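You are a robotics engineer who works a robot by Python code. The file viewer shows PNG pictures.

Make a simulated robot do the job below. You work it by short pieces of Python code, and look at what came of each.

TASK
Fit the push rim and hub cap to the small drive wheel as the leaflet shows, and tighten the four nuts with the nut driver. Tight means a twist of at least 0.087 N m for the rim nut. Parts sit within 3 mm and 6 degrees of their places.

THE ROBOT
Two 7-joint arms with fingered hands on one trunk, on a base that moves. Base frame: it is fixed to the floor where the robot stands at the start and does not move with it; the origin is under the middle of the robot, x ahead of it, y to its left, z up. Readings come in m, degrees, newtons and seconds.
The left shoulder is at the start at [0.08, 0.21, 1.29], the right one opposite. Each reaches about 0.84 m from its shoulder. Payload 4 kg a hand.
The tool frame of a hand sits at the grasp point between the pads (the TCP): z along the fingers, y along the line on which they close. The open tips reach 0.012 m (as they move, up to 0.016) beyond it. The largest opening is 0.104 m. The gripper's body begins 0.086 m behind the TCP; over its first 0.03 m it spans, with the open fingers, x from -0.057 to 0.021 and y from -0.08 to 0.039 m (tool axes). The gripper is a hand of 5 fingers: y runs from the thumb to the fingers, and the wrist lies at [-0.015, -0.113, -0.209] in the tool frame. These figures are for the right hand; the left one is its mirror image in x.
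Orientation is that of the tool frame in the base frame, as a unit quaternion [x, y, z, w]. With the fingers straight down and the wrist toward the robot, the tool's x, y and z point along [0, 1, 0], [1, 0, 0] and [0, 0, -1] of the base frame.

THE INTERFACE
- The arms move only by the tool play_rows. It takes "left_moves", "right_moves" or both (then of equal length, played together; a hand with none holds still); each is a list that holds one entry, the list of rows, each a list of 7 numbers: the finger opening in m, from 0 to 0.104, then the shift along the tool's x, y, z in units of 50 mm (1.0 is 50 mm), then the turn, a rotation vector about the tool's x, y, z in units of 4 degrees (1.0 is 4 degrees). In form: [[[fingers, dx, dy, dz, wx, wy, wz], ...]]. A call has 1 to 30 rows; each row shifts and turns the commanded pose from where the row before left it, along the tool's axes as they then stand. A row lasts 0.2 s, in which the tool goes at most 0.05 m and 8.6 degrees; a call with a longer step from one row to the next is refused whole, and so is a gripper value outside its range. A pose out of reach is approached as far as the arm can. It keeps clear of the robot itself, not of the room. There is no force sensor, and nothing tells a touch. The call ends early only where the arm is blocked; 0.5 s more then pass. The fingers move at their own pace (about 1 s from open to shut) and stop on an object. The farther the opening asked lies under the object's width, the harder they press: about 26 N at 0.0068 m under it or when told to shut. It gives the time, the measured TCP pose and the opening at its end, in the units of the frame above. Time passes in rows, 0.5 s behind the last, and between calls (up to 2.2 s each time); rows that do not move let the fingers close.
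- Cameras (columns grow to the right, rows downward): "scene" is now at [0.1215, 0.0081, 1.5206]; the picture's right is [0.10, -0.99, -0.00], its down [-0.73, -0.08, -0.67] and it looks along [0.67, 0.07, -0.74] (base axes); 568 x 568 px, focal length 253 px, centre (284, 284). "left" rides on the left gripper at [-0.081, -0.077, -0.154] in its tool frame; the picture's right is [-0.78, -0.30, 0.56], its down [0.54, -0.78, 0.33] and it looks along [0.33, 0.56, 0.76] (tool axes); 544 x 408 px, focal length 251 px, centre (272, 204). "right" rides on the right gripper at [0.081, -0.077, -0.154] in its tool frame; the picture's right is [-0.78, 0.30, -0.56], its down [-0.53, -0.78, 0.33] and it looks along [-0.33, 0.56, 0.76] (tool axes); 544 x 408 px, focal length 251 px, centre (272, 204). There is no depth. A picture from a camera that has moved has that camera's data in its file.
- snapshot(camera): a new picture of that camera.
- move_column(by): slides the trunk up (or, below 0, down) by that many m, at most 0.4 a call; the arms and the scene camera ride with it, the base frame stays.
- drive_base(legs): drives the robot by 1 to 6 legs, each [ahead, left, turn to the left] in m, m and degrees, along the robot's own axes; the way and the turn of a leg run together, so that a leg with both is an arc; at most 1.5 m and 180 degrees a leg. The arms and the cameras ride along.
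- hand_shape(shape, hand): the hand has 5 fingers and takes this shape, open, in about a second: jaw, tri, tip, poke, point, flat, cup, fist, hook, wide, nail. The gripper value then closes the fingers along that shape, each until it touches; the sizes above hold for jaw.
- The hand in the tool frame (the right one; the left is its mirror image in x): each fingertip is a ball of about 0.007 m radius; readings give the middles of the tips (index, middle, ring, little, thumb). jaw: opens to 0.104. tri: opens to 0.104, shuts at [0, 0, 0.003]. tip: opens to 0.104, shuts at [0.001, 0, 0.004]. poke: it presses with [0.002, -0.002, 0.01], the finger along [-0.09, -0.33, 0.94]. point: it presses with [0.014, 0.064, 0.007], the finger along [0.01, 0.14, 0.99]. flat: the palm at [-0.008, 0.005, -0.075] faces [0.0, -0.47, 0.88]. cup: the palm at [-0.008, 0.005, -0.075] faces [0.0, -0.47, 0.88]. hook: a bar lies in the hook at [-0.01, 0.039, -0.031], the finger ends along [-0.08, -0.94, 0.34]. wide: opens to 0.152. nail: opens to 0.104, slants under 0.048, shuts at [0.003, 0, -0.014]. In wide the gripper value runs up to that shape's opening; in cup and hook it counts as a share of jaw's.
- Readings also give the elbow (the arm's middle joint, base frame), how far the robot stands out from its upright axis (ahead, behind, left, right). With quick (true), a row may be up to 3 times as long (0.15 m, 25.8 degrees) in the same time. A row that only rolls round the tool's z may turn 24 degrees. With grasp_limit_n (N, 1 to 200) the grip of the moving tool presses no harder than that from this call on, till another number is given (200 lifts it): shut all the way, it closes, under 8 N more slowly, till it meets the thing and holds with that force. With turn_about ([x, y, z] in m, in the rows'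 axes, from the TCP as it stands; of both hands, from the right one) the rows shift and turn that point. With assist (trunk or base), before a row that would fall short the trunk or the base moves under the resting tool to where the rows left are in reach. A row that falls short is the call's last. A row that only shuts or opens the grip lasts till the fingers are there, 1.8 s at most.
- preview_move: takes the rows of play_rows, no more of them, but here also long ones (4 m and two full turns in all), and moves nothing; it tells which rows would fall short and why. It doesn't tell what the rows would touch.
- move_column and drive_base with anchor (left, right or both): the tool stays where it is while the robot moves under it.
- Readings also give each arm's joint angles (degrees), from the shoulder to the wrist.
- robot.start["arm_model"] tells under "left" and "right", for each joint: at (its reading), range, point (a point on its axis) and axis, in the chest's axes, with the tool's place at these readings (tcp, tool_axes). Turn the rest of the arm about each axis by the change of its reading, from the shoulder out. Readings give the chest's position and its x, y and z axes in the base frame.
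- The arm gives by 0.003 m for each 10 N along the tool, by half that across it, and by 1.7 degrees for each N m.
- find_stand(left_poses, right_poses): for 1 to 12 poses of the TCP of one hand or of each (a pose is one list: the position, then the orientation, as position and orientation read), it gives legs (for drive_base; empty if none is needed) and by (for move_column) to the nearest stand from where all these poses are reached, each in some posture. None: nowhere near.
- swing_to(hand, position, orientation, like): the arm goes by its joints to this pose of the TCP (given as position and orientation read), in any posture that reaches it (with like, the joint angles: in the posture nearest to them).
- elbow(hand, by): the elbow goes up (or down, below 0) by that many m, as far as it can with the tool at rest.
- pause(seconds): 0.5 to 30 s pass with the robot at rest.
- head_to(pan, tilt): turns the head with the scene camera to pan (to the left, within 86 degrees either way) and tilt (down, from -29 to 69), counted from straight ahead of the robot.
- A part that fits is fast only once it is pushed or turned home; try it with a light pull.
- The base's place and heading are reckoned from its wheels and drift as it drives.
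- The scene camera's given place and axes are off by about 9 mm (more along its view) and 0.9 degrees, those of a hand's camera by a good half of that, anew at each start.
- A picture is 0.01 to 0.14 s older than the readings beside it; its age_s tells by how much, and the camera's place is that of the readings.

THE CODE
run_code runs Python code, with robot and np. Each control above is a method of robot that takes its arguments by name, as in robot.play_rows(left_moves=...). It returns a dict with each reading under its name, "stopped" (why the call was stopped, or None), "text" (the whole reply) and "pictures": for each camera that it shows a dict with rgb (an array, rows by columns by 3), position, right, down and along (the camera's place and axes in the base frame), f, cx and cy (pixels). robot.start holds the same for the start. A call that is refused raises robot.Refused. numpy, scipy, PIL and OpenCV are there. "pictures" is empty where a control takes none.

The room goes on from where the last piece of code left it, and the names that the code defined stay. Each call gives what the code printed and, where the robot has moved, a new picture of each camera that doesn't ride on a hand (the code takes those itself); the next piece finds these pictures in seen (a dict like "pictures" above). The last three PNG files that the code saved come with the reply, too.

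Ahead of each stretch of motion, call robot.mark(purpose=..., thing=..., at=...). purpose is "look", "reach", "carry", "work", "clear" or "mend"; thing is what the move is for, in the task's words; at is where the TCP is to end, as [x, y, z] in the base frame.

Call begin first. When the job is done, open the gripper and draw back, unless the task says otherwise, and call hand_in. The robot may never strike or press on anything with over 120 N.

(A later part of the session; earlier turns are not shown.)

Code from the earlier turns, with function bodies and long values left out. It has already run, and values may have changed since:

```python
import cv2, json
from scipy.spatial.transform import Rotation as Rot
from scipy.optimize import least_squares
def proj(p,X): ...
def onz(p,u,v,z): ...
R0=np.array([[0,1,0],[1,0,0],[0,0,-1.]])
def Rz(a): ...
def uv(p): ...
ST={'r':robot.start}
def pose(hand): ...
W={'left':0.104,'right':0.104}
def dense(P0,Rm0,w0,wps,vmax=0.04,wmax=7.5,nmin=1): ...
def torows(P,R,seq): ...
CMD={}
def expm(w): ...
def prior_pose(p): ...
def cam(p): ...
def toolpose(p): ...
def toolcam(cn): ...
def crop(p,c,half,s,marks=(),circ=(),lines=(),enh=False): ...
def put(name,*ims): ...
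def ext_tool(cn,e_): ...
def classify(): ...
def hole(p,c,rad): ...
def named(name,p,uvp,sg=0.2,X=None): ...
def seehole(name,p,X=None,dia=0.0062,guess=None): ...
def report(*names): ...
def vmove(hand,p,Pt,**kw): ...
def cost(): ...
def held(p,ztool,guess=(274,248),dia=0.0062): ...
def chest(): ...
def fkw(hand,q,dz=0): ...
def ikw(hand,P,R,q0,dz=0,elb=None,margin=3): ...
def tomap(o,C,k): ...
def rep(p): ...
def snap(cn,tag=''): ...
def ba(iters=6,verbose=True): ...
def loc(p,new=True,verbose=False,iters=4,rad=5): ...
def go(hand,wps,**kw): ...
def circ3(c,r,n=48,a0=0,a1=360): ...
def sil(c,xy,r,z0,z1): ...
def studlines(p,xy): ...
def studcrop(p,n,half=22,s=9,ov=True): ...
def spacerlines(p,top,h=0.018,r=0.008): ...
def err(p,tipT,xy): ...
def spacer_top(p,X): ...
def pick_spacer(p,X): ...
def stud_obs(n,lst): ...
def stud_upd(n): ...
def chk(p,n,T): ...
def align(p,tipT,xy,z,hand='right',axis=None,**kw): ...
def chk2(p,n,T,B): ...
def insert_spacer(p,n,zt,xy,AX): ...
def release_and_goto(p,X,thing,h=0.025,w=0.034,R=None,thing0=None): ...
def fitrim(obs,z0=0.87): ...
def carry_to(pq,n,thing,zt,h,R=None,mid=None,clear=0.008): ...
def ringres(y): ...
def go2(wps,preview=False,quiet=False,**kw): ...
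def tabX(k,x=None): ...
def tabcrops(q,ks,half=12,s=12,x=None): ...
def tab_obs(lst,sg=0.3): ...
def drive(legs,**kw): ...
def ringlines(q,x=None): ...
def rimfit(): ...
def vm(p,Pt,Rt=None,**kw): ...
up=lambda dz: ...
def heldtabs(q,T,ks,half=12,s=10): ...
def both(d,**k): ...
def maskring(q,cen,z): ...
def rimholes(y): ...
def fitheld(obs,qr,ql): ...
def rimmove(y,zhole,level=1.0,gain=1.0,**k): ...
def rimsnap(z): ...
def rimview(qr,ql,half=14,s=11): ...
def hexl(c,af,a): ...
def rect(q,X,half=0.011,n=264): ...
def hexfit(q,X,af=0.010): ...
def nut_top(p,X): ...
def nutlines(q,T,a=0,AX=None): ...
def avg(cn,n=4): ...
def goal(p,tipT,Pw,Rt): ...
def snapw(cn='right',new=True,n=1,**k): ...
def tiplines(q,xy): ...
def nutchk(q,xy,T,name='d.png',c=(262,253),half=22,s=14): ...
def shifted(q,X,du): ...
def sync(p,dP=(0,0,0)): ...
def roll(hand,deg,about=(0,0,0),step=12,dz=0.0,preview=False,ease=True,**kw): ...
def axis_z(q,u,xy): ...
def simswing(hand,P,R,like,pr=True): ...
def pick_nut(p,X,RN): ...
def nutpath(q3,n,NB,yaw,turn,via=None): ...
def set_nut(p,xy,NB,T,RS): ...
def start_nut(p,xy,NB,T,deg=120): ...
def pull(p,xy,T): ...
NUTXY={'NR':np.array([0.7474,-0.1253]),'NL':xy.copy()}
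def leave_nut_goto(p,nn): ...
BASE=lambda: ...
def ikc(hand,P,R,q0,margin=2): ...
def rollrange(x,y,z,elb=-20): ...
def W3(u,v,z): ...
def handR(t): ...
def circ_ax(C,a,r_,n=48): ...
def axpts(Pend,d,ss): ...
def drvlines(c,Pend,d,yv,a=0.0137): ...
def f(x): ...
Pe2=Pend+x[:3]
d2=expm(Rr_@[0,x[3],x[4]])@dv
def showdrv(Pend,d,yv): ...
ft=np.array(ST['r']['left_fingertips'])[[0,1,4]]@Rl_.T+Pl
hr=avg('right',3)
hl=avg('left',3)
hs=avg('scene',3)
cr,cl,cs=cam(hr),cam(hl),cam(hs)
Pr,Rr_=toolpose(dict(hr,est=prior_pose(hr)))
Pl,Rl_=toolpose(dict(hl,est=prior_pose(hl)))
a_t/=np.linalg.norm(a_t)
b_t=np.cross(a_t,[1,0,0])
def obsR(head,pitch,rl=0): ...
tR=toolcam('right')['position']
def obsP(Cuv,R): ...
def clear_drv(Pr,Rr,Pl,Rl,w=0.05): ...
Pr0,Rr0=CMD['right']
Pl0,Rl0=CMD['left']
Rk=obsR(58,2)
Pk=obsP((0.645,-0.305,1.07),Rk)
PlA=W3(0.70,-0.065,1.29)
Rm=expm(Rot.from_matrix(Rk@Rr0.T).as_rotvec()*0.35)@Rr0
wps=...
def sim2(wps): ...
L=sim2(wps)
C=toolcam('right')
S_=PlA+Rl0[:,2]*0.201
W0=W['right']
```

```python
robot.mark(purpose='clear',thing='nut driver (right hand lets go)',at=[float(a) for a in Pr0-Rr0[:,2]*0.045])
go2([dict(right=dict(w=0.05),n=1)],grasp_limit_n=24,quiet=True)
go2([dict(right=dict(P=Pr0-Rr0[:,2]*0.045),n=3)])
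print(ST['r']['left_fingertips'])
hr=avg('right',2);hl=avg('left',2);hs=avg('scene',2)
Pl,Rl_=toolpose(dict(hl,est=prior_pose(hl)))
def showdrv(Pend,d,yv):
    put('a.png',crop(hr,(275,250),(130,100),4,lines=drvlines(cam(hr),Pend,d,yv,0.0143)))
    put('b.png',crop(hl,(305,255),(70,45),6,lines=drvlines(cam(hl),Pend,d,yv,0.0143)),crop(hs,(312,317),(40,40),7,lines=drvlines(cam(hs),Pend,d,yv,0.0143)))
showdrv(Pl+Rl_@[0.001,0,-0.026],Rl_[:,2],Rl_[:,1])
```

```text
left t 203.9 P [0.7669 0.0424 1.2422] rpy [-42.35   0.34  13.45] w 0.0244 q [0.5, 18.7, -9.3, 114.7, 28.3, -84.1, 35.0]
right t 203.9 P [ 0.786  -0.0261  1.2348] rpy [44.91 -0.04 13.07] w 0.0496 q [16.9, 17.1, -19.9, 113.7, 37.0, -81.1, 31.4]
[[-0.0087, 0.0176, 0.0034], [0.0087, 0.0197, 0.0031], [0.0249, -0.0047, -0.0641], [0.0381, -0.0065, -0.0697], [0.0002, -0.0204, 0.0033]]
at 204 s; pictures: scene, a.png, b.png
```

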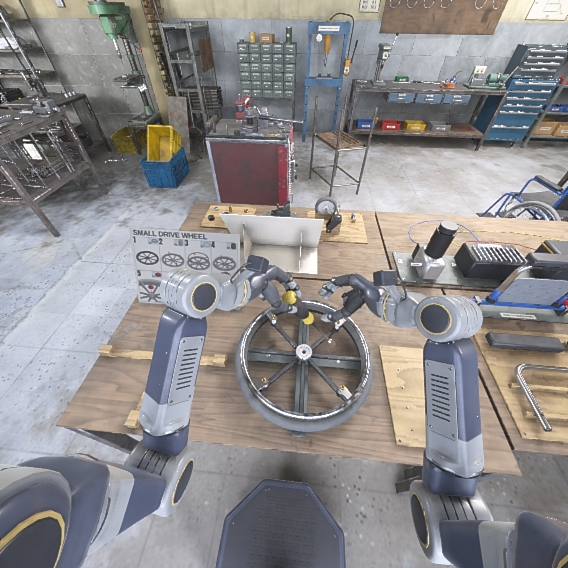

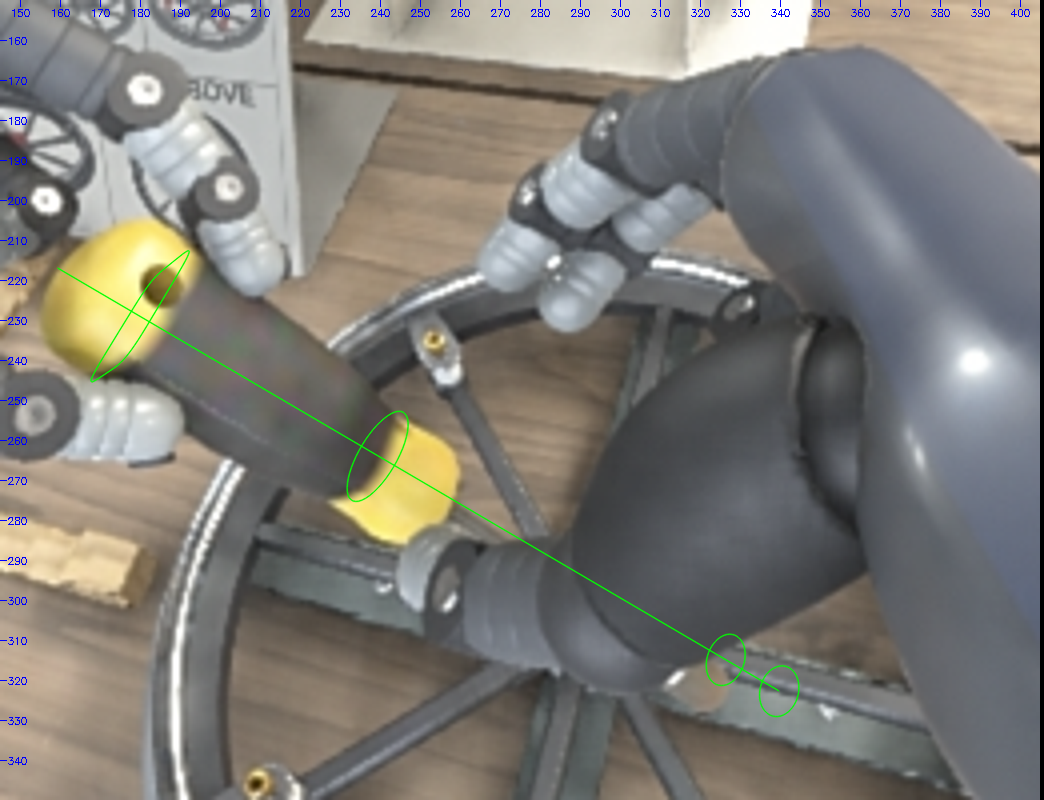

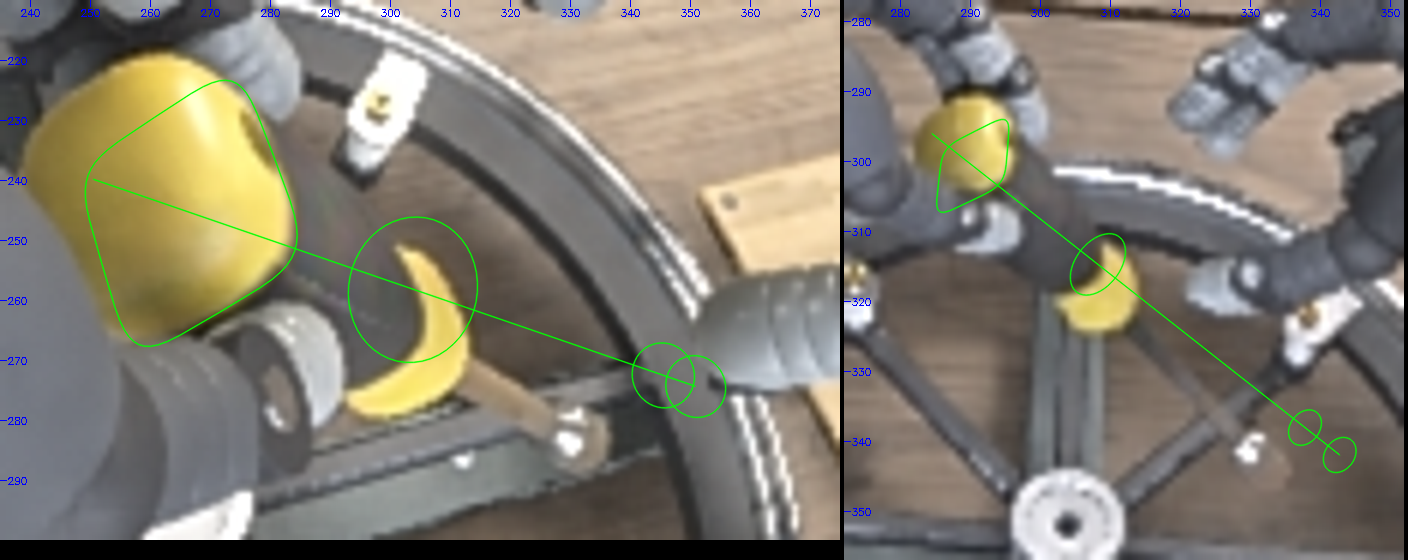

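```python
cr,cl,cs=cam(hr),cam(hl),cam(hs)
def fitdrv(obs,Pl,Rl,x0=np.zeros(5),pw=1000):
    def mod(x):
        d=expm([x[3],x[4],0])@np.array([0,0,1.]);G=np.array([0.001,0,0.004])+x[:3];return G-d*0.030,d
    def f(x):
        Pe,d=mod(x)
        return np.concatenate([w*(proj(c_,Pl+Rl@(Pe+d*s_))-a) for c_,s_,a,w in obs]+[x[:3]*pw])
    s=least_squares(f,x0);print(np.round(s.x[:3]*1000,1),np.round(np.degrees(s.x[3:]),2),np.round(s.fun,1));return mod(s.x)
PeL,dL=fitdrv([(cl,0.204,(330.3,282.3),1),(cs,0.204,(329.7,341.2),1),(cr,0.227,(321.8,321.3),0.7),(cr,0.0205,(182,228.5),0.7),(cr,0.083,(236,264.5),0.5)],Pl,Rl_,pw=500)
print(PeL,dL,PeL+dL*0.227)
def clear_drv(Pr,Rr,Pl,Rl,w=0.05):
    ss=np.linspace(0,0.227,60);S=((PeL+np.outer(ss,dL))@Rl.T+Pl-Pr)@Rr;rad=np.where(ss<0.105,0.016,0.007)
    lo=np.array([-0.058,-0.06,-0.129]);hi=np.array([0.024,0.062,0.011])
    db=np.linalg.norm(S-np.clip(S,lo,hi),axis=1)-rad;dc=np.linalg.norm(S-tR,axis=1)-0.035-rad
    return min(db.min(),dc.min())
Rk=obsR(56,-3);Pk=obsP((0.645,-0.275,1.055),Rk);PlA=W3(0.70,-0.061,1.305);RlA=handR(33)[1]
Rm=expm(Rot.from_matrix(Rk@Rr0.T).as_rotvec()*0.35)@Rr0
wps=[dict(right=dict(P=W3(0.785,-0.262,1.175),R=Rm,w=0.02),left=dict(P=Pl0*0.4+PlA*0.6,R=handR(36)[1]),n=5),dict(right=dict(P=Pk,R=Rk,w=0.005),left=dict(P=PlA,R=RlA),n=8)]
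L=sim2(wps)
print([round(clear_drv(r_[0],r_[1],l_[0],l_[1])*1000) for r_,l_ in zip(L['right'],L['left'])]);print(uv(Pk))
S_=PlA+RlA@(PeL+dL*0.227);print(proj(C,Rk.T@(S_-Pk)),np.degrees(np.arccos((RlA@dL)@(Pk+Rk@tR-S_)/np.linalg.norm(Pk+Rk@tR-S_))),np.linalg.norm(Pk+Rk@tR-S_))
go2(wps,preview=True)
```

```text
[ 0.   0.5 -0.3] [0.69 7.84] [-0.  -1.1 -0.  -0.3 -0.7  1.1  0.2  0.2 -0.2  0.3  0.   0.3 -0.1]
[-0.0031  0.0009 -0.026 ] [ 0.1363 -0.0119  0.9906] [ 0.0279 -0.0018  0.1989]
[27, 35, 52, 62, 73, 59, 50, 53, 63, 73, 80, 83, 83]
[ 0.8192 -0.1699  1.0587]
[197.3197  55.8117] 41.06988515639779 0.1552957952415252
13 every row is in reach
left fingertips at the last pose, as now bent (base frame): [[0.713, 0.093, 1.305], [0.712, 0.109, 1.296], [0.677, 0.153, 1.345], [0.673, 0.165, 1.342], [0.674, 0.093, 1.301]]
right fingertips at the last pose, as now bent (base frame): [[0.834, 0.038, 1.089], [0.85, 0.032, 1.089], [0.841, -0.039, 1.079], [0.849, -0.05, 1.081], [0.832, 0.008, 1.031]]
at 204 s; pictures: scene
```

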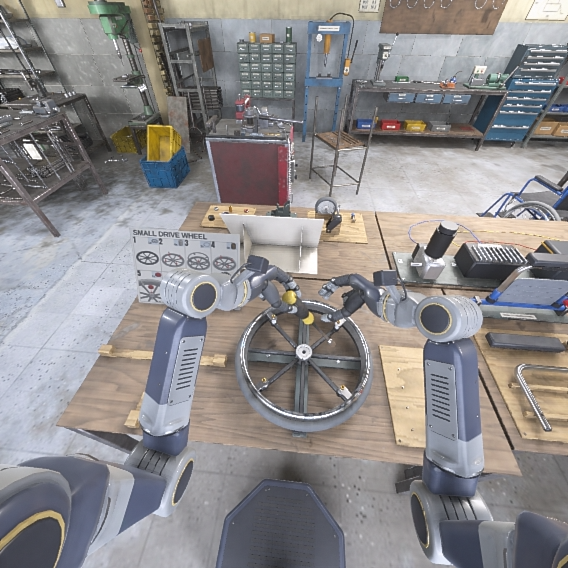

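```python
robot.mark(purpose='carry',thing='nut driver',at=[float(a) for a in PlA])
go2(wps)
hr=avg('right',4);hl=avg('left',2);hs=avg('scene',2)
cr,cl,cs=cam(hr),cam(hl),cam(hs);Pl,Rl_=toolpose(dict(hl,est=prior_pose(hl)))
S_=Pl+Rl_@(PeL+dL*0.227);u_=proj(cr,S_);print(u_)
put('a.png',crop(hr,(272,204),(272,204),2));put('c.png',crop(hr,u_,(40,36),12))
put('b.png',crop(hl,(305,255),(70,45),6,lines=drvlines(cl,Pl+Rl_@PeL,Rl_@dL,Rl_[:,1],0.0143)))
```

```text
left t 207.0 P [0.6948 0.0987 1.3023] rpy [-33.11  -0.24  12.86] w 0.0219 q [7.9, 28.6, -5.6, 129.2, 32.7, -112.0, 34.2]
right t 207.0 P [0.8376 0.0186 1.0617] rpy [ -0.47 -64.93  69.25] w 0.0063 q [12.7, 14.9, -15.9, 49.3, 122.9, -65.8, -126.5]
[190.218   61.7324]
at 207 s; pictures: scene, a.png, c.png, b.png
```

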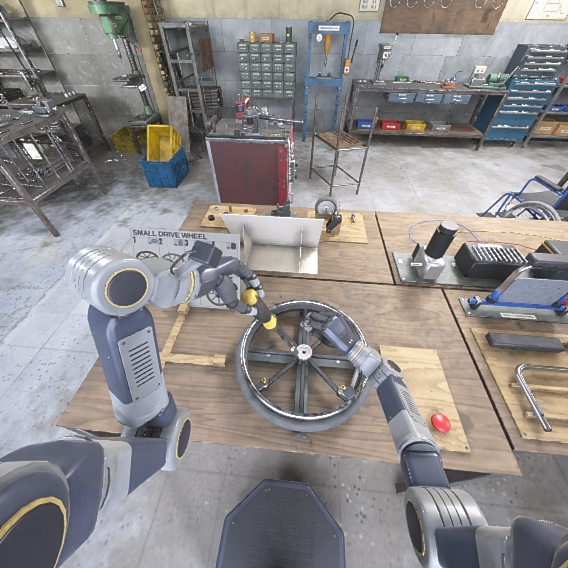

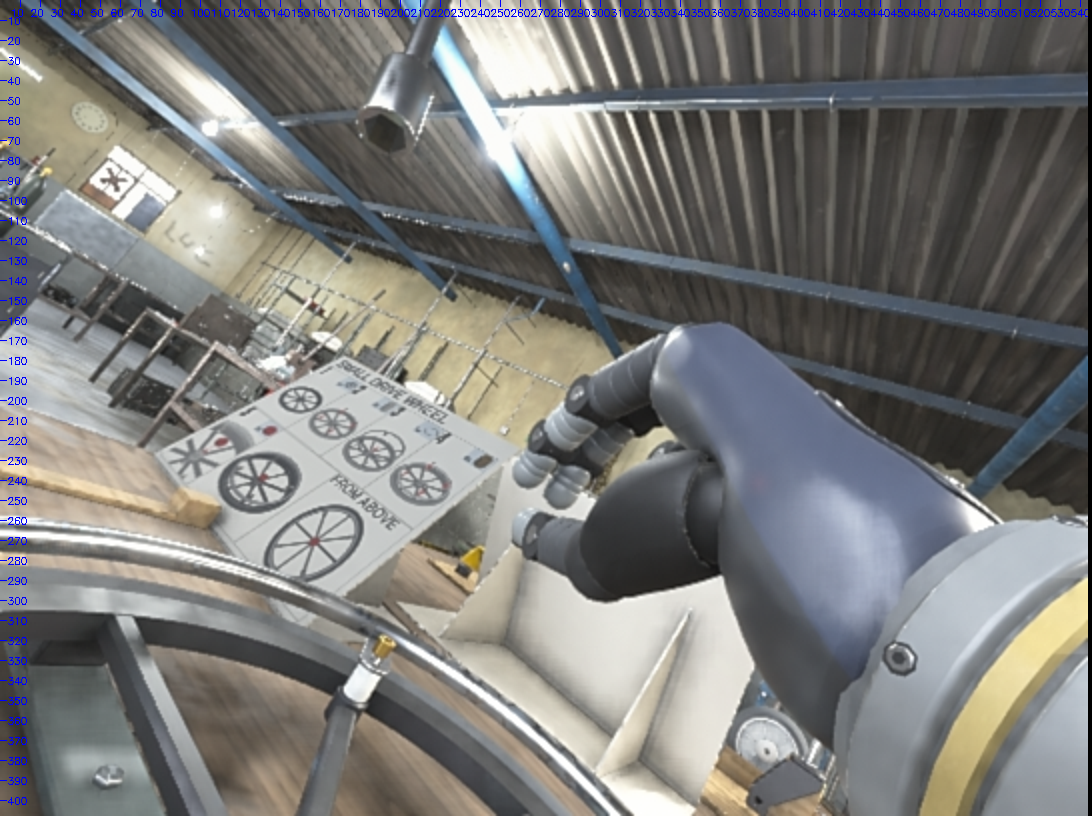

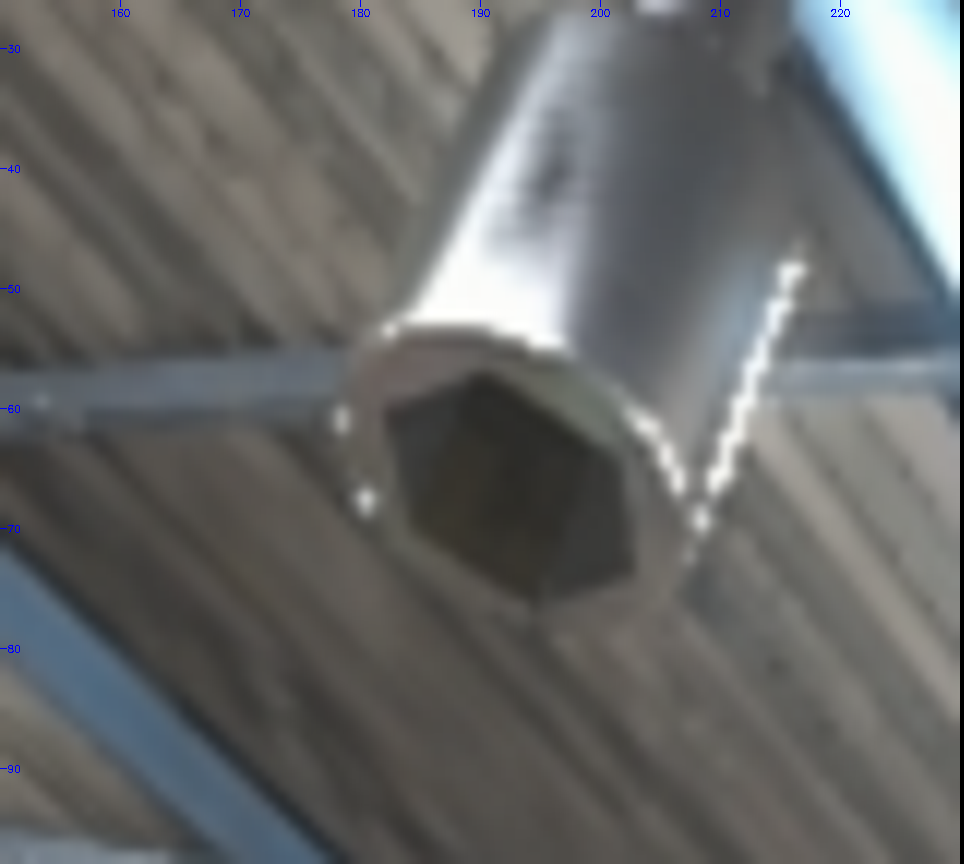

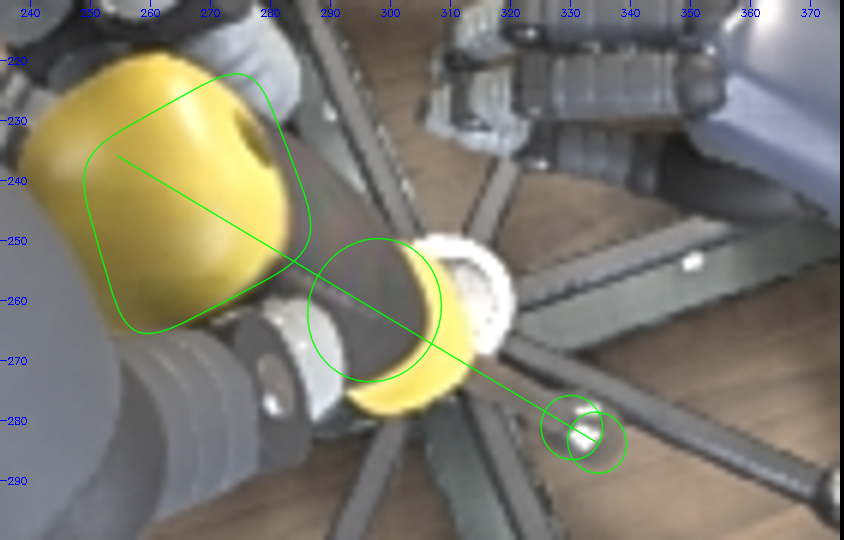

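```python
SOCKPIC=(hr,hl,hs)
cor=np.array([(182.2,60.3),(189.9,56.8),(201.5,63.8),(203.0,73.5),(194.8,76.3),(183.9,69.6)])
def frame(d):
    y=np.array([0,1.,0])-d*d[1];y/=np.linalg.norm(y);return np.stack([np.cross(y,d),y,d],1)
def f(x,sg):
    d=expm([x[3],x[4],0])@np.array([0,0,1.]);G=np.array([0.001,0,0.004])+x[:3];Pe=G-d*0.030;F=frame(d);S=Pe+d*(0.227+x[7])
    t=x[5]+sg*np.arange(6)*np.pi/3;X_=S+x[6]/np.sqrt(3)*(np.outer(np.cos(t),F[:,0])+np.outer(np.sin(t),F[:,1]))
    return np.r_[((proj(cr,X_@Rl_.T+Pl)-cor)*2).ravel(),proj(cl,Pl+Rl_@(Pe+d*0.204))-(332.0,281.6),x[:3]*1000,x[7]*200]
best=min([(least_squares(f,[0,0,0,0,0.13,a,0.0105,0],args=(sg,)),sg) for sg in(1,-1) for a in(0,2,4)],key=lambda s:s[0].cost)
x=best[0].x;print(best[1],np.round(x[:3]*1000,1),np.degrees(x[3:5]),'corner angle',np.degrees(x[5])%60,'AF',x[6],'len',0.227+x[7],np.round(best[0].fun,1))
dL=expm([x[3],x[4],0])@np.array([0,0,1.]);PeL=np.array([0.001,0,0.004])+x[:3]-dL*0.030;LEN=0.227+x[7];SL=PeL+dL*LEN;print(SL)
F=frame(dL);t=np.linspace(0,2*np.pi,49)
ring=lambda r_,s_:proj(cr,(PeL+dL*s_+r_*(np.outer(np.cos(t),F[:,0])+np.outer(np.sin(t),F[:,1])))@Rl_.T+Pl)
t6=x[5]+np.arange(7)*np.pi/3
hx=proj(cr,(SL+x[6]/np.sqrt(3)*(np.outer(np.cos(t6),F[:,0])+np.outer(np.sin(t6),F[:,1])))@Rl_.T+Pl)
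put('c.png',crop(hr,(200,45),(36,40),12,lines=[hx,ring(0.0077,LEN),ring(0.0077,LEN-0.02)]))
put('a.png',crop(hr,(186,330),(24,24),14))
```

```text
-1 [-0.  -0.2  0.4] [0.257 7.122] corner angle 58.455281780286455 AF -0.00962446757136183 len 0.23071858006927823 [-0.6 -0.5  1.2 -0.4 -0.7 -0.3 -0.4 -0.  -0.6  0.3  0.8  0.9 -0.3 -1.4 -0.  -0.2  0.4  0.7]
[ 0.0259 -0.0011  0.2035]
at 207 s; pictures: c.png, a.png
```

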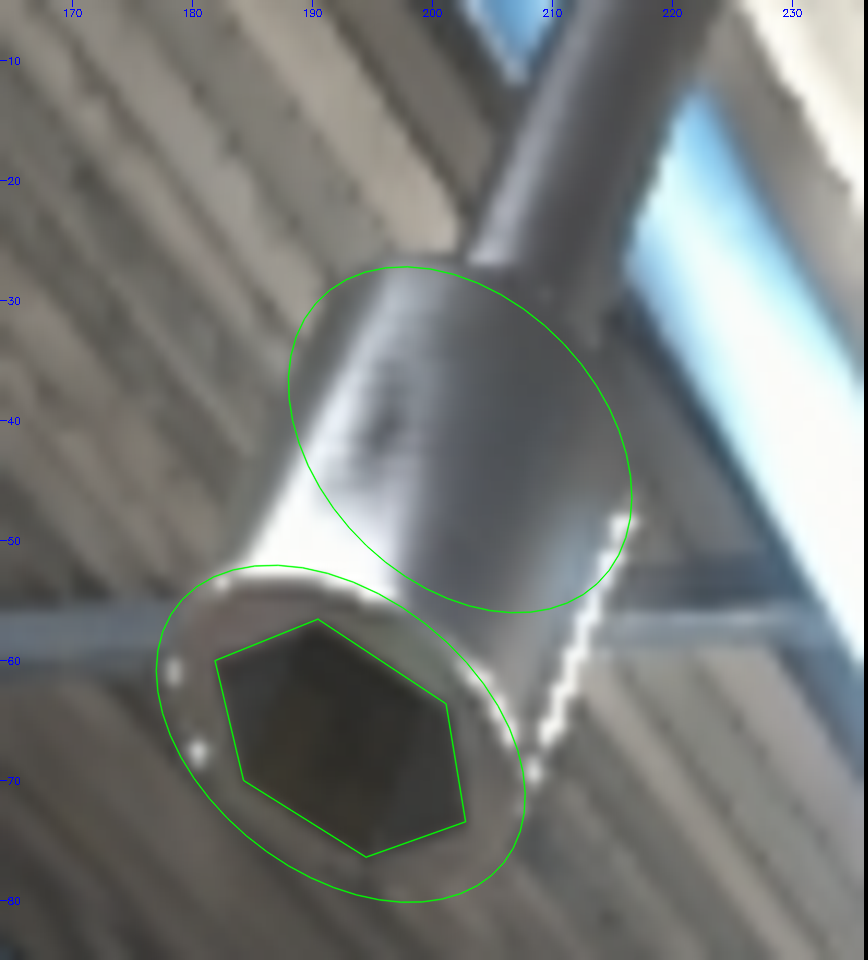

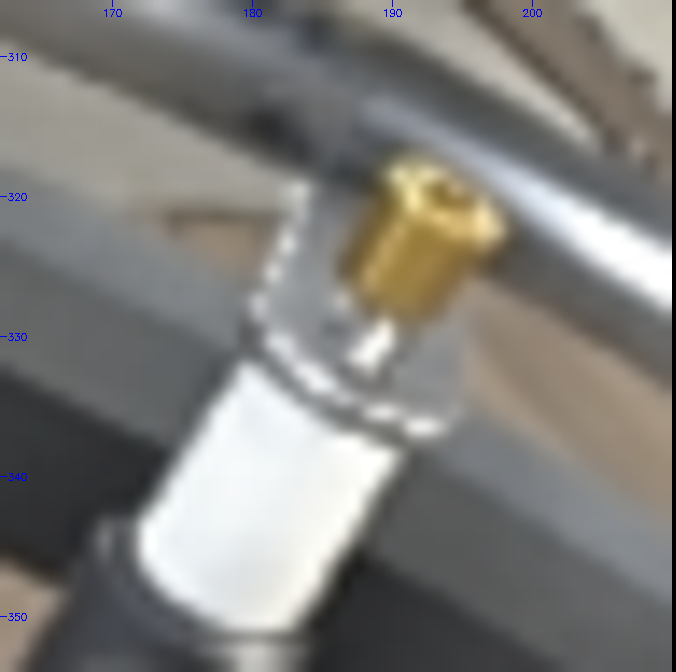

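```python
def Rdrv(yaw,d=None):
    """left tool orientation that holds the driver upright at this yaw"""
    return Rz(yaw)@R0@frame(dL if d is None else d).T
def Pdrv(R,xy,z): return np.r_[xy,z]-R@SL
Ro=obsR(56,24);Po=obsP((0.632,-0.19,1.025),Ro)
print('nut px',proj(C,Ro.T@(np.r_[NUTXY['NL'],0.935]-Po)),proj(C,Ro.T@(np.r_[NUTXY['NL'],1.0]-Po)),uv(Po),'wrist',uv(Po+Ro@[-0.015,-0.113,-0.209]))
for yw in(98,158):
    R1=Rdrv(yw);R05=Rdrv((yw+13)/2)
    wps=[dict(left=dict(P=Pdrv(R05,NUTXY['NL'],1.03),R=R05),right=dict(P=Po,R=Ro),n=11),dict(left=dict(P=Pdrv(R1,NUTXY['NL'],0.955),R=R1),n=10)]
    L=sim2(wps);print([round(clear_drv(r_[0],r_[1],l_[0],l_[1])*1000) for r_,l_ in zip(L['right'],L['left'])])
    r=go2(wps,preview=True)
print(r.keys())
```

```text
nut px [128.161  200.2278] [187.7084 108.6863] [ 0.7959 -0.1002  0.9445] wrist [ 0.6869 -0.2886  1.041 ]
[77, 74, 72, 70, 69, 68, 68, 69, 69, 70, 72, 72, 72, 72, 72, 71, 68, 66, 64, 64, 63]
21 every row is in reach
left fingertips at the last pose, as now bent (base frame): [[0.7, 0.118, 1.156], [0.682, 0.118, 1.155], [0.661, 0.091, 1.22], [0.649, 0.087, 1.224], [0.696, 0.08, 1.156]]
right fingertips at the last pose, as now bent (base frame): [[0.793, 0.094, 0.951], [0.81, 0.088, 0.951], [0.807, 0.036, 0.987], [0.817, 0.027, 0.992], [0.795, 0.075, 0.939]]
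[75, 71, 67, 65, 64, 63, 64, 65, 67, 69, 72, 72, 72, 72, 72, 71, 68, 66, 64, 64, 63]
21 left hand would fall short: row 14, 15, 16, 17, 18, 19, 20, 21 (row 14: joint 6, 7 at its end (1 is at the shoulder); short by 0.006 m and 7.0 degrees; another posture of the arm reaches the last pose; with assist the robot looks for a place from which the rows are in reach)
left fingertips at the last pose, as now bent (base frame): [[0.681, 0.115, 1.156], [0.671, 0.099, 1.155], [0.684, 0.067, 1.22], [0.681, 0.055, 1.224], [0.711, 0.092, 1.156]]
right fingertips at the last pose, as now bent (base frame): [[0.793, 0.094, 0.951], [0.81, 0.088, 0.951], [0.807, 0.036, 0.987], [0.817, 0.027, 0.992], [0.795, 0.075, 0.939]]
dict_keys(['stopped', 'text', 'left hand would fall short', 'left fingertips at the last pose, as now bent (base frame)', 'right fingertips at the last pose, as now bent (base frame)', 'pictures'])
at 207 s; pictures: scene
```

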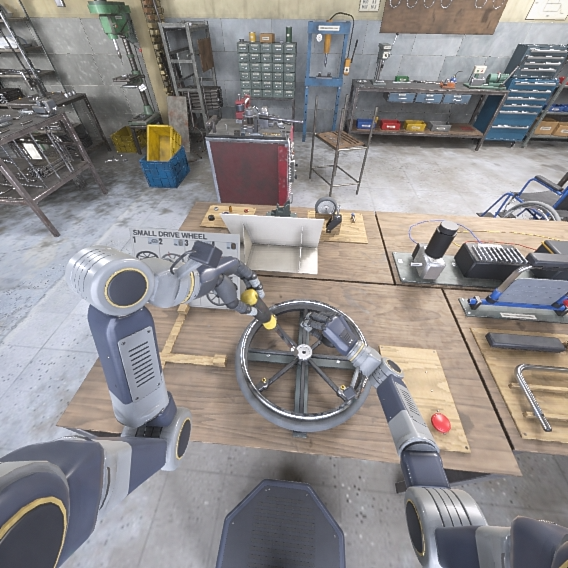

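```python
q=np.array(ST['r']['left_joint angles']);Pq=np.r_[NUTXY['NL'],1.135]
q0,e=ikw('left',Pq,Rz(13)@R0,q);print(np.round(q0),e)
for sg in(1,-1):
    q=q0.copy()
    for k in range(1,13):
        yw=13+sg*15*k;q,e=ikw('left',Pq,Rz(yw)@R0,q);print(yw,np.round(q),round(e,1),np.round(uv(fkw('left',q)[2][3]),2))
def prevrows(hand,wps):
    P,R=CMD[hand];rows=torows(P,R,dense(P,R,W[hand],wps));return rows,robot.preview_move(**{hand+'_moves':[rows]})
for sg in(1,-1):
    wps=[dict(P=Pq,R=Rz(13)@R0,n=4)]+[dict(R=Rz(13+sg*10*k)@R0,n=1) for k in range(1,23)]
    rows,r=prevrows('left',wps);print(sg,r['text'].split('\n')[0])
```

```text
[ -4.   6. -22. 119. -13. -91.  22.] 9.04812313713352e-05
28 [ -8.   9. -24. 116. -23. -97.  40.] 0.0 [0.39 0.06 1.16]
43 [ -13.   13.  -25.  112.  -30. -106.   55.] 0.0 [0.41 0.05 1.16]
58 [ -34.   17.   -4.  106.  -39. -112.   64.] 0.0 [0.42 0.02 1.17]
73 [ -62.   24.   30.  100.  -54. -112.   69.] 0.0 [ 0.4  -0.04  1.18]
88 [ -70.   33.   45.   93.  -66. -112.   77.] 0.0 [ 0.4  -0.09  1.2 ]
103 [ -71.   42.   55.   86.  -76. -112.   87.] 0.0 [ 0.41 -0.13  1.23]
118 [ -70.   51.   64.   80.  -84. -112.   98.] 0.0 [ 0.42 -0.16  1.26]
133 [ -67.   60.   73.   74.  -91. -112.  111.] 0.0 [ 0.45 -0.19  1.3 ]
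148 [ -63.   67.   82.   69.  -96. -112.  124.] 0.0 [ 0.47 -0.2   1.34]
163 [ -58.   73.   90.   66.  -99. -112.  137.] 0.0 [ 0.5  -0.2   1.37]
178 [ -54.   78.   96.   65.  -99. -112.  150.] 0.0 [ 0.52 -0.19  1.4 ]
193 [ -50.   80.  100.   66.  -97. -112.  162.] 0.0 [ 0.54 -0.18  1.41]
-2 [  1.   5. -19. 120.  -1. -88.   4.] 0.0 [0.37 0.06 1.16]
-17 [  4.   7. -17. 118.  12. -89. -14.] 0.0 [0.38 0.06 1.16]
-32 [  8.  10. -15. 114.  24. -93. -29.] 0.0 [0.39 0.07 1.16]
-47 [ 10.  14. -14. 109.  34. -98. -43.] 0.0 [0.42 0.07 1.16]
-62 [  11.   19.  -14.  103.   41. -104.  -55.] 0.0 [0.44 0.08 1.17]
-77 [  11.   24.  -16.   97.   47. -110.  -66.] 0.0 [0.47 0.08 1.18]
-92 [  19.   31.  -28.   90.   56. -112.  -74.] 0.0 [0.49 0.11 1.19]
-107 [  24.   39.  -42.   83.   67. -112.  -82.] 0.0 [0.52 0.14 1.22]
-122 [  25.   47.  -53.   77.   77. -112.  -92.] 0.0 [0.55 0.16 1.25]
-137 [  23.   55.  -64.   72.   85. -112. -103.] 0.0 [0.58 0.17 1.28]
-152 [  20.   63.  -73.   68.   92. -112. -115.] 0.0 [0.6  0.17 1.32]
-167 [  17.   69.  -83.   66.   97. -112. -127.] 0.0 [0.62 0.16 1.35]
1 left hand would fall short: row 24, 25, 26 (row 24: joint 6, 7 at its end (1 is at the shoulder); short by 0.002 m and 3.0 degrees; another posture of the arm reaches the last pose; with assist the robot looks for a place from which the rows are in reach)
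-1 every row is in reach
at 207 s; pictures: scene
```

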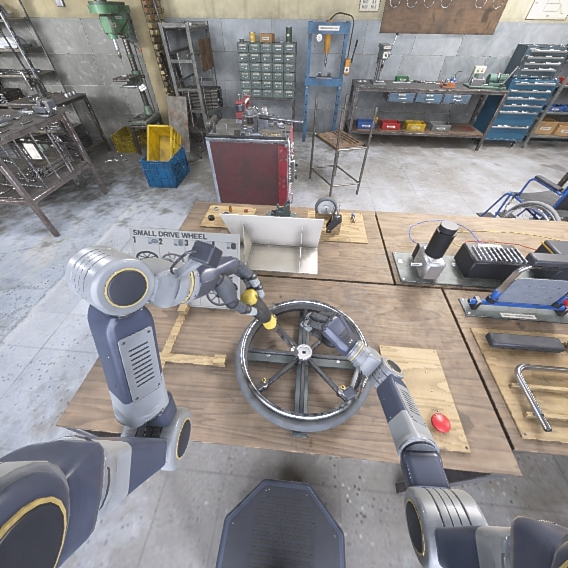

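```python
Ro=obsR(56,18);Po=obsP((0.635,-0.185,1.02),Ro)
print('nut px',proj(C,Ro.T@(np.r_[NUTXY['NL'],0.935]-Po)),uv(Po),'wrist',uv(Po+Ro@[-0.015,-0.113,-0.209]))
R1=Rdrv(38);R05=Rdrv(33)
wps=[dict(left=dict(P=Pdrv(R05,NUTXY['NL'],1.01),R=R05),right=dict(P=Po,R=Ro),n=8),dict(left=dict(P=Pdrv(R1,NUTXY['NL'],0.955),R=R1),n=4)]
L=sim2(wps);print([round(clear_drv(r_[0],r_[1],l_[0],l_[1])*1000) for r_,l_ in zip(L['right'],L['left'])])
r=go2(wps,preview=True)
if 'every row' in r['text']:
    robot.mark(purpose='carry',thing='nut driver onto the near-left nut',at=[float(a) for a in wps[-1]['left']['P']])
    go2(wps)
    hr=avg('right',4);hl=avg('left',4)
    put('a.png',crop(hr,(272,204),(272,204),2));put('b.png',crop(hl,(305,265),(70,50),7))
```

```text
nut px [108.9783 223.9437] [ 0.8031 -0.089   0.9573] wrist [ 0.6892 -0.2847  1.0306]
[78, 75, 74, 72, 71, 71, 71, 72, 69, 65, 63, 63]
12 every row is in reach
left fingertips at the last pose, as now bent (base frame): [[0.712, 0.102, 1.156], [0.703, 0.118, 1.155], [0.669, 0.122, 1.221], [0.66, 0.131, 1.224], [0.677, 0.086, 1.156]]
right fingertips at the last pose, as now bent (base frame): [[0.798, 0.107, 0.965], [0.815, 0.1, 0.965], [0.811, 0.045, 0.996], [0.82, 0.035, 1.0], [0.801, 0.089, 0.951]]
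left t 209.7 P [0.6926 0.0984 1.16  ] rpy [-6.88 -0.56 37.83] w 0.0214 q [-3.4, 10.6, -30.4, 120.1, -23.6, -102.1, 51.0]
right t 209.7 P [0.8035 0.0941 0.9604] rpy [ -0.27 -43.83  69.38] w 0.0063 q [-1.2, 16.8, -20.3, 44.1, 118.5, -41.7, -125.7]
at 210 s; pictures: scene, a.png, b.png
```

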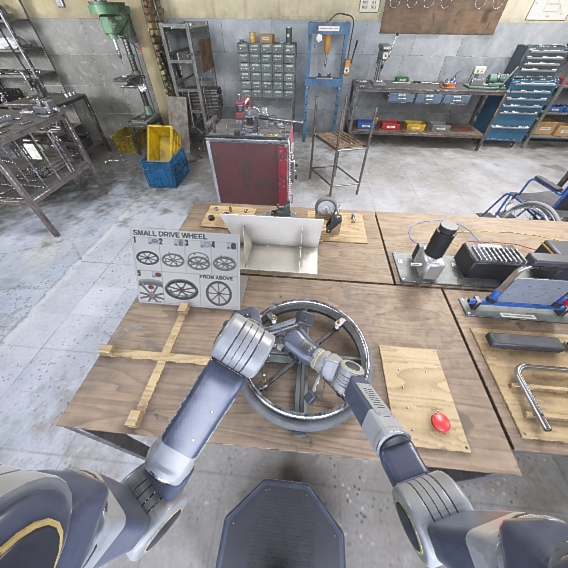

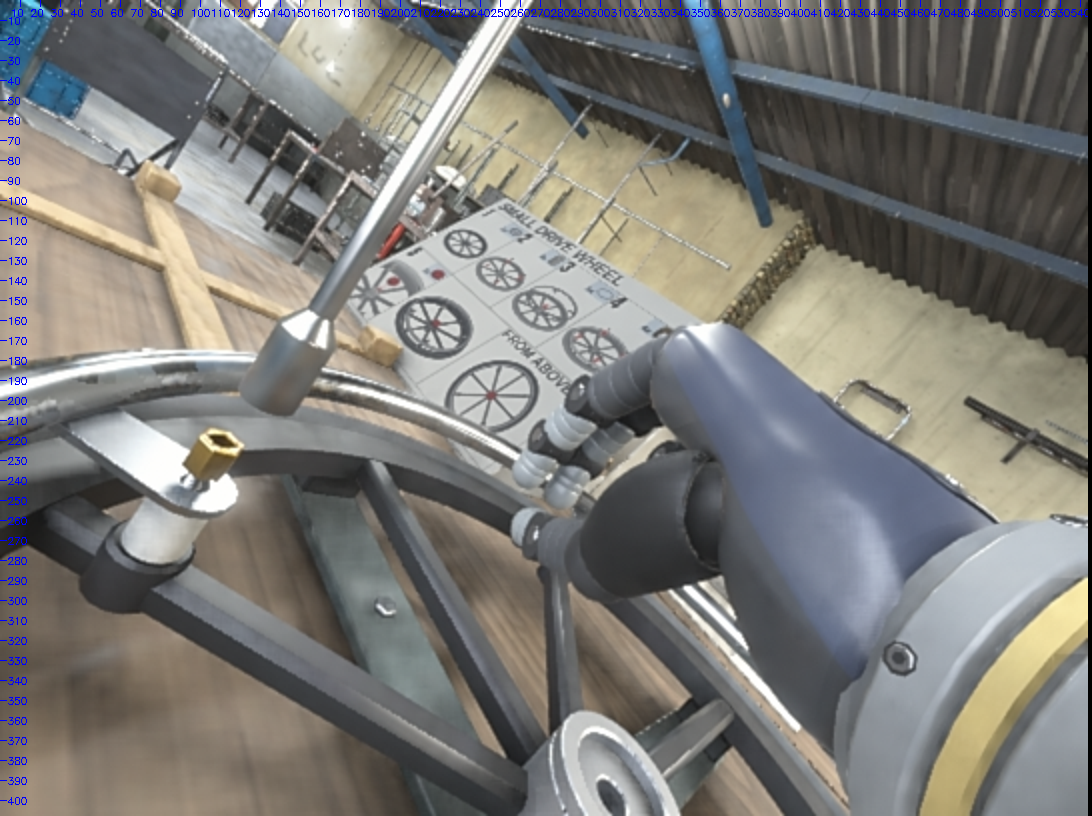

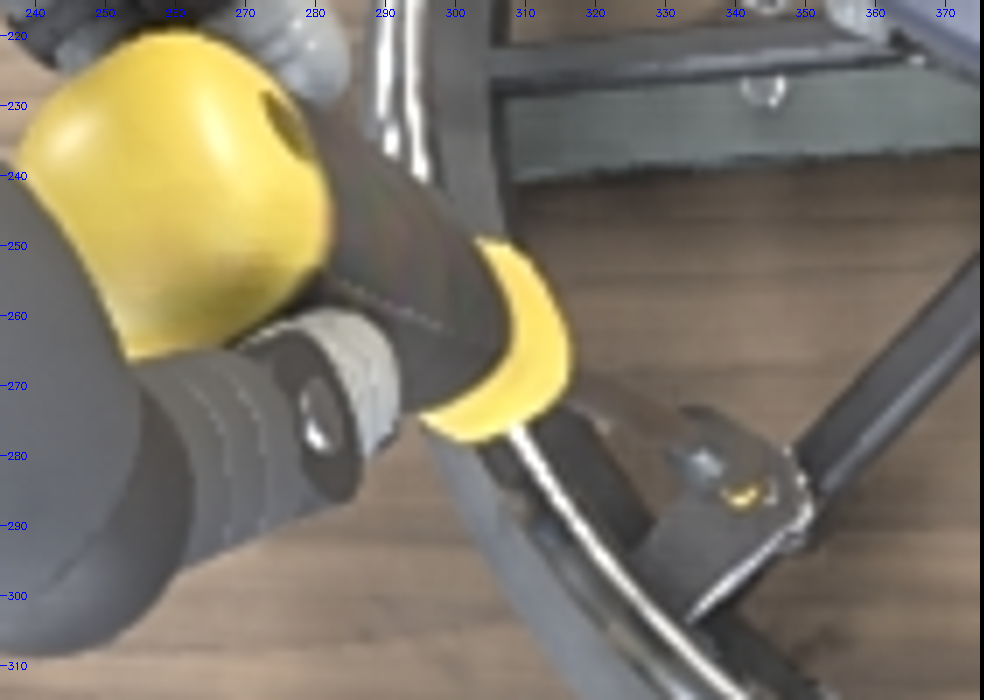

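```python
hr=avg('right',8);hl=avg('left',8)
put('a.png',crop(hr,(125,205),(45,58),10));put('b.png',crop(hl,(338,284),(22,20),20),crop(hl,(338,284),(22,20),20,enh=0.6))
```

```text
at 210 s; pictures: a.png, b.png
```

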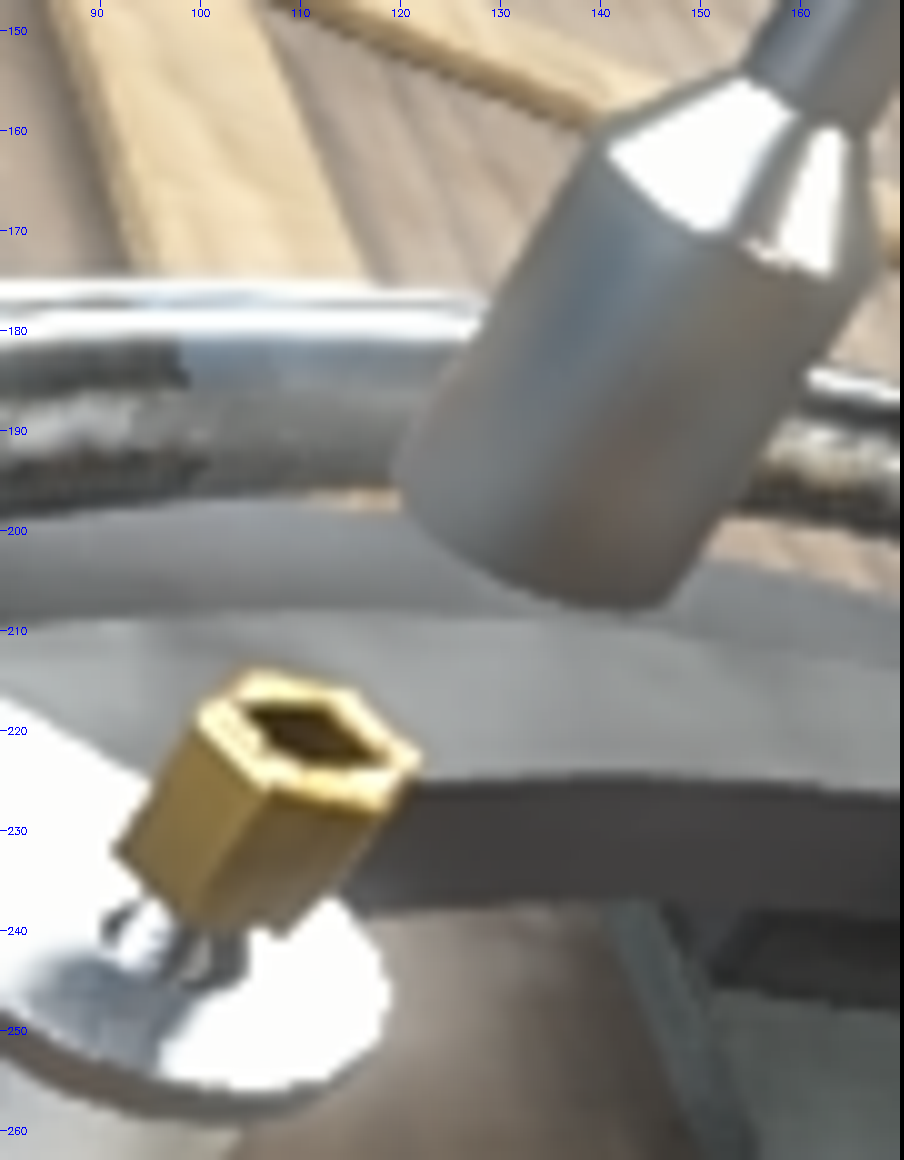

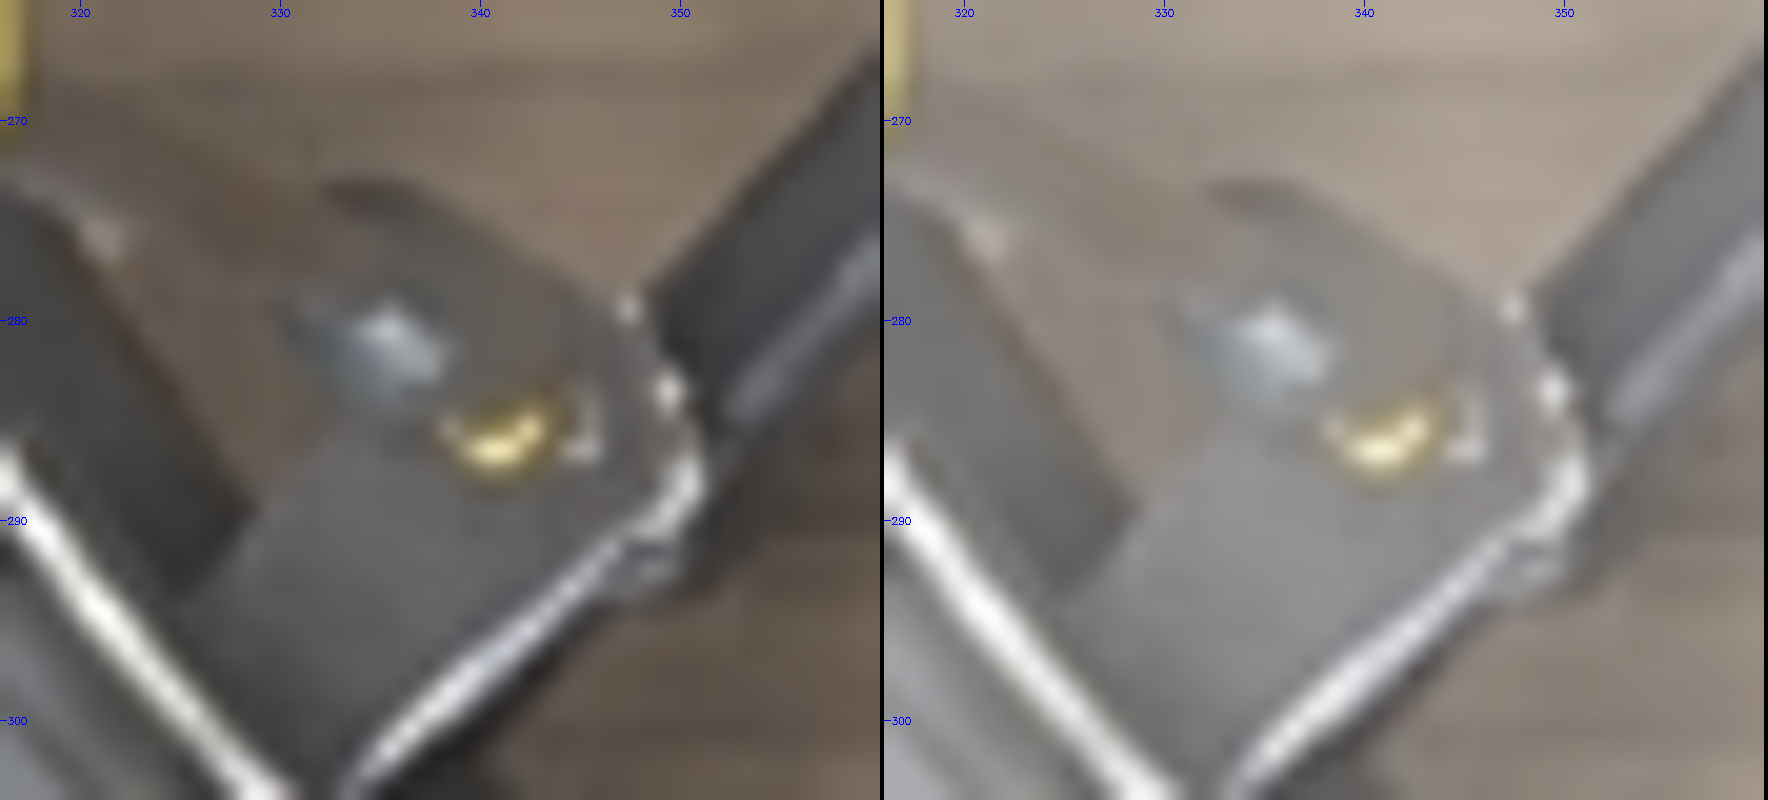

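```python
from scipy.ndimage import map_coordinates
def samp(img,pts):
    return np.stack([map_coordinates(img[...,k],[pts[...,1]-.5,pts[...,0]-.5],order=1,mode='nearest') for k in range(3)],-1)
def edgefit(p,model,x0,prior,rads=(2.5,1.5,1.0,0.8),thr=6,fs=0.3):
    img=cv2.GaussianBlur(p['rgb'].astype(np.float32),(0,0),0.5);x=np.array(x0,float)
    for rad in rads:
        P,N=model(x);ts=np.arange(-rad-0.5,rad+0.51,0.125);Q=P[:,None]+ts[None,:,None]*N[:,None]
        g=np.linalg.norm(samp(img,Q+0.5*N[:,None])-samp(img,Q-0.5*N[:,None]),axis=-1)
        k=g.argmax(1);ok=(k>0)&(k<len(ts)-1)&(g.max(1)>thr)
        gg=np.clip(g-0.7*g.max(1,keepdims=True),0,None)*(abs(ts[None]-ts[k][:,None])<1.0);t_=(gg*ts).sum(1)/(gg.sum(1)+1e-9)
        T_=P+t_[:,None]*N;w=np.clip(g.max(1)/30,0,1)*ok
        s=least_squares(lambda x:np.r_[w*((model(x)[0]-T_)*N).sum(1),prior(x)],x,loss='soft_l1',f_scale=fs,x_scale='jac');x=s.x
    return x,T_[ok],np.sqrt(np.mean(s.fun[:len(w)][ok]**2))
def seg(c,A,B,n,lo=0.15,hi=0.85):
    t=np.linspace(lo,hi,n)[:,None];P=proj(c,A+(B-A)*t);d=proj(c,B)-proj(c,A);d/=np.linalg.norm(d);return P,np.tile([-d[1],d[0]],(n,1))
def cylbasis(c,S,a):
    v=c['position']-S;v=v-a*(v@a);D_=np.linalg.norm(v);v/=D_;return v,np.cross(a,v),D_
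def arc(c,S,a,r_,t0,t1,n):
    v,l,_=cylbasis(c,S,a);t=np.radians(np.linspace(t0,t1,n));f=lambda t:proj(c,S+r_*(np.outer(np.cos(t),v)+np.outer(np.sin(t),l)))
    d=f(t+.01)-f(t-.01);d/=np.linalg.norm(d,axis=1)[:,None];return f(t),np.stack([-d[:,1],d[:,0]],1)
def sides(c,S,a,r_,h0,h1,n):
    v,l,D_=cylbasis(c,S,a);k=r_/D_;return [seg(c,S+a*h0+r_*(v*k+sg*l*np.sqrt(1-k*k)),S+a*h1+r_*(v*k+sg*l*np.sqrt(1-k*k)),n,0,1) for sg in(1,-1)]
def cat(L): return np.vstack([l[0] for l in L]),np.vstack([l[1] for l in L])
def sockmodel(c,x,bottom=True):
    # x: end centre(3), tilt x,y (axis up), radius, length, shaft radius
    S=x[:3];a=np.array([x[3],x[4],1.]);a/=np.linalg.norm(a)
    L=sides(c,S,a,x[5],0.002,x[6]-0.002,14)+[arc(c,S+a*x[6],a,x[5],-65,65,14)]+sides(c,S,a,x[7],0.032,0.09,24)
    if bottom: L.append(arc(c,S,a,x[5],-70,70,24))
    return cat(L)
def nutmodel(c,x,top=True):
    # x: top centre(3), flat normal angle (rad), AF, height
    t=x[3]+np.pi/6+np.arange(7)*np.pi/3;K=x[:3]+x[4]/np.sqrt(3)*np.stack([np.cos(t),np.sin(t),0*t],1);B=K-[0,0,x[5]]
    vis=[((K[i]+K[i+1])/2-x[:3])@(c['position']-K[i])>0 for i in range(6)];return K,B,vis
def nutedges(c,x,vis,top=True):
    K,B,_=nutmodel(c,x);L=[]
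    for i in range(6):
        if top and not vis[i]: L.append(seg(c,K[i],K[i+1],5))
        if vis[i]: L.append(seg(c,B[i],B[i+1],5))
        if vis[i] or vis[i-1]: L.append(seg(c,K[i],B[i],7 if vis[i]!=vis[i-1] else 4,0.2 if top else 0.6,0.9))
    return cat(L)
def nutl(c,x):
    K,B,vis=nutmodel(c,x);return [proj(c,K)]+[proj(c,B[i:i+2]) for i in range(6) if vis[i]]+[proj(c,np.array([K[i],B[i]])) for i in range(6) if vis[i] or vis[i-1]]
cr,cl=cam(hr),cam(hl);Pl,Rl_=toolpose(dict(hl,est=prior_pose(hl)))
N0=onz(cr,111,220.5,0.940);print('nut',N0,NUTXY['NL'])
xn0=np.r_[N0,np.radians(-22),0.0098,0.010];vis=nutmodel(cr,xn0)[2]
xn,Tn,e=edgefit(hr,lambda x:nutedges(cr,x,vis),xn0,lambda x:[(x[2]-0.940)*1e4]);print('nut',xn[:3],np.degrees(xn[3]),xn[4:],e)
S0=onz(cr,133.5,199,(Pl+Rl_@SL)[2]);print('sock',S0,Pl+Rl_@SL)
xs0=np.r_[S0,0,0,0.0077,0.02,0.0033]
xs,Ts,e=edgefit(hr,lambda x:sockmodel(cr,x),xs0,lambda x:np.r_[(x[2]-S0[2])*1e4,x[3:5]*10],rads=(4,2.5,1.5,1,0.8));print('sock',xs,e)
put('a.png',crop(hr,(135,195),(55,58),9,lines=nutl(cr,xn),circ=[(a,0.15) for a in sockmodel(cr,xs)[0]]))
```

```text
nut [0.6931 0.0957 0.94  ] [0.694  0.0979]
nut [0.6927 0.0934 0.94  ] -17.04356743309673 [0.0097 0.0082] 0.3632368428832049
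sock [0.6971 0.0981 0.9557] [0.6923 0.0985 0.9557]
sock [ 0.6971  0.0979  0.9557 -0.0032 -0.0205  0.0078  0.0222  0.0024] 0.4944678210464061
at 210 s; pictures: a.png
```

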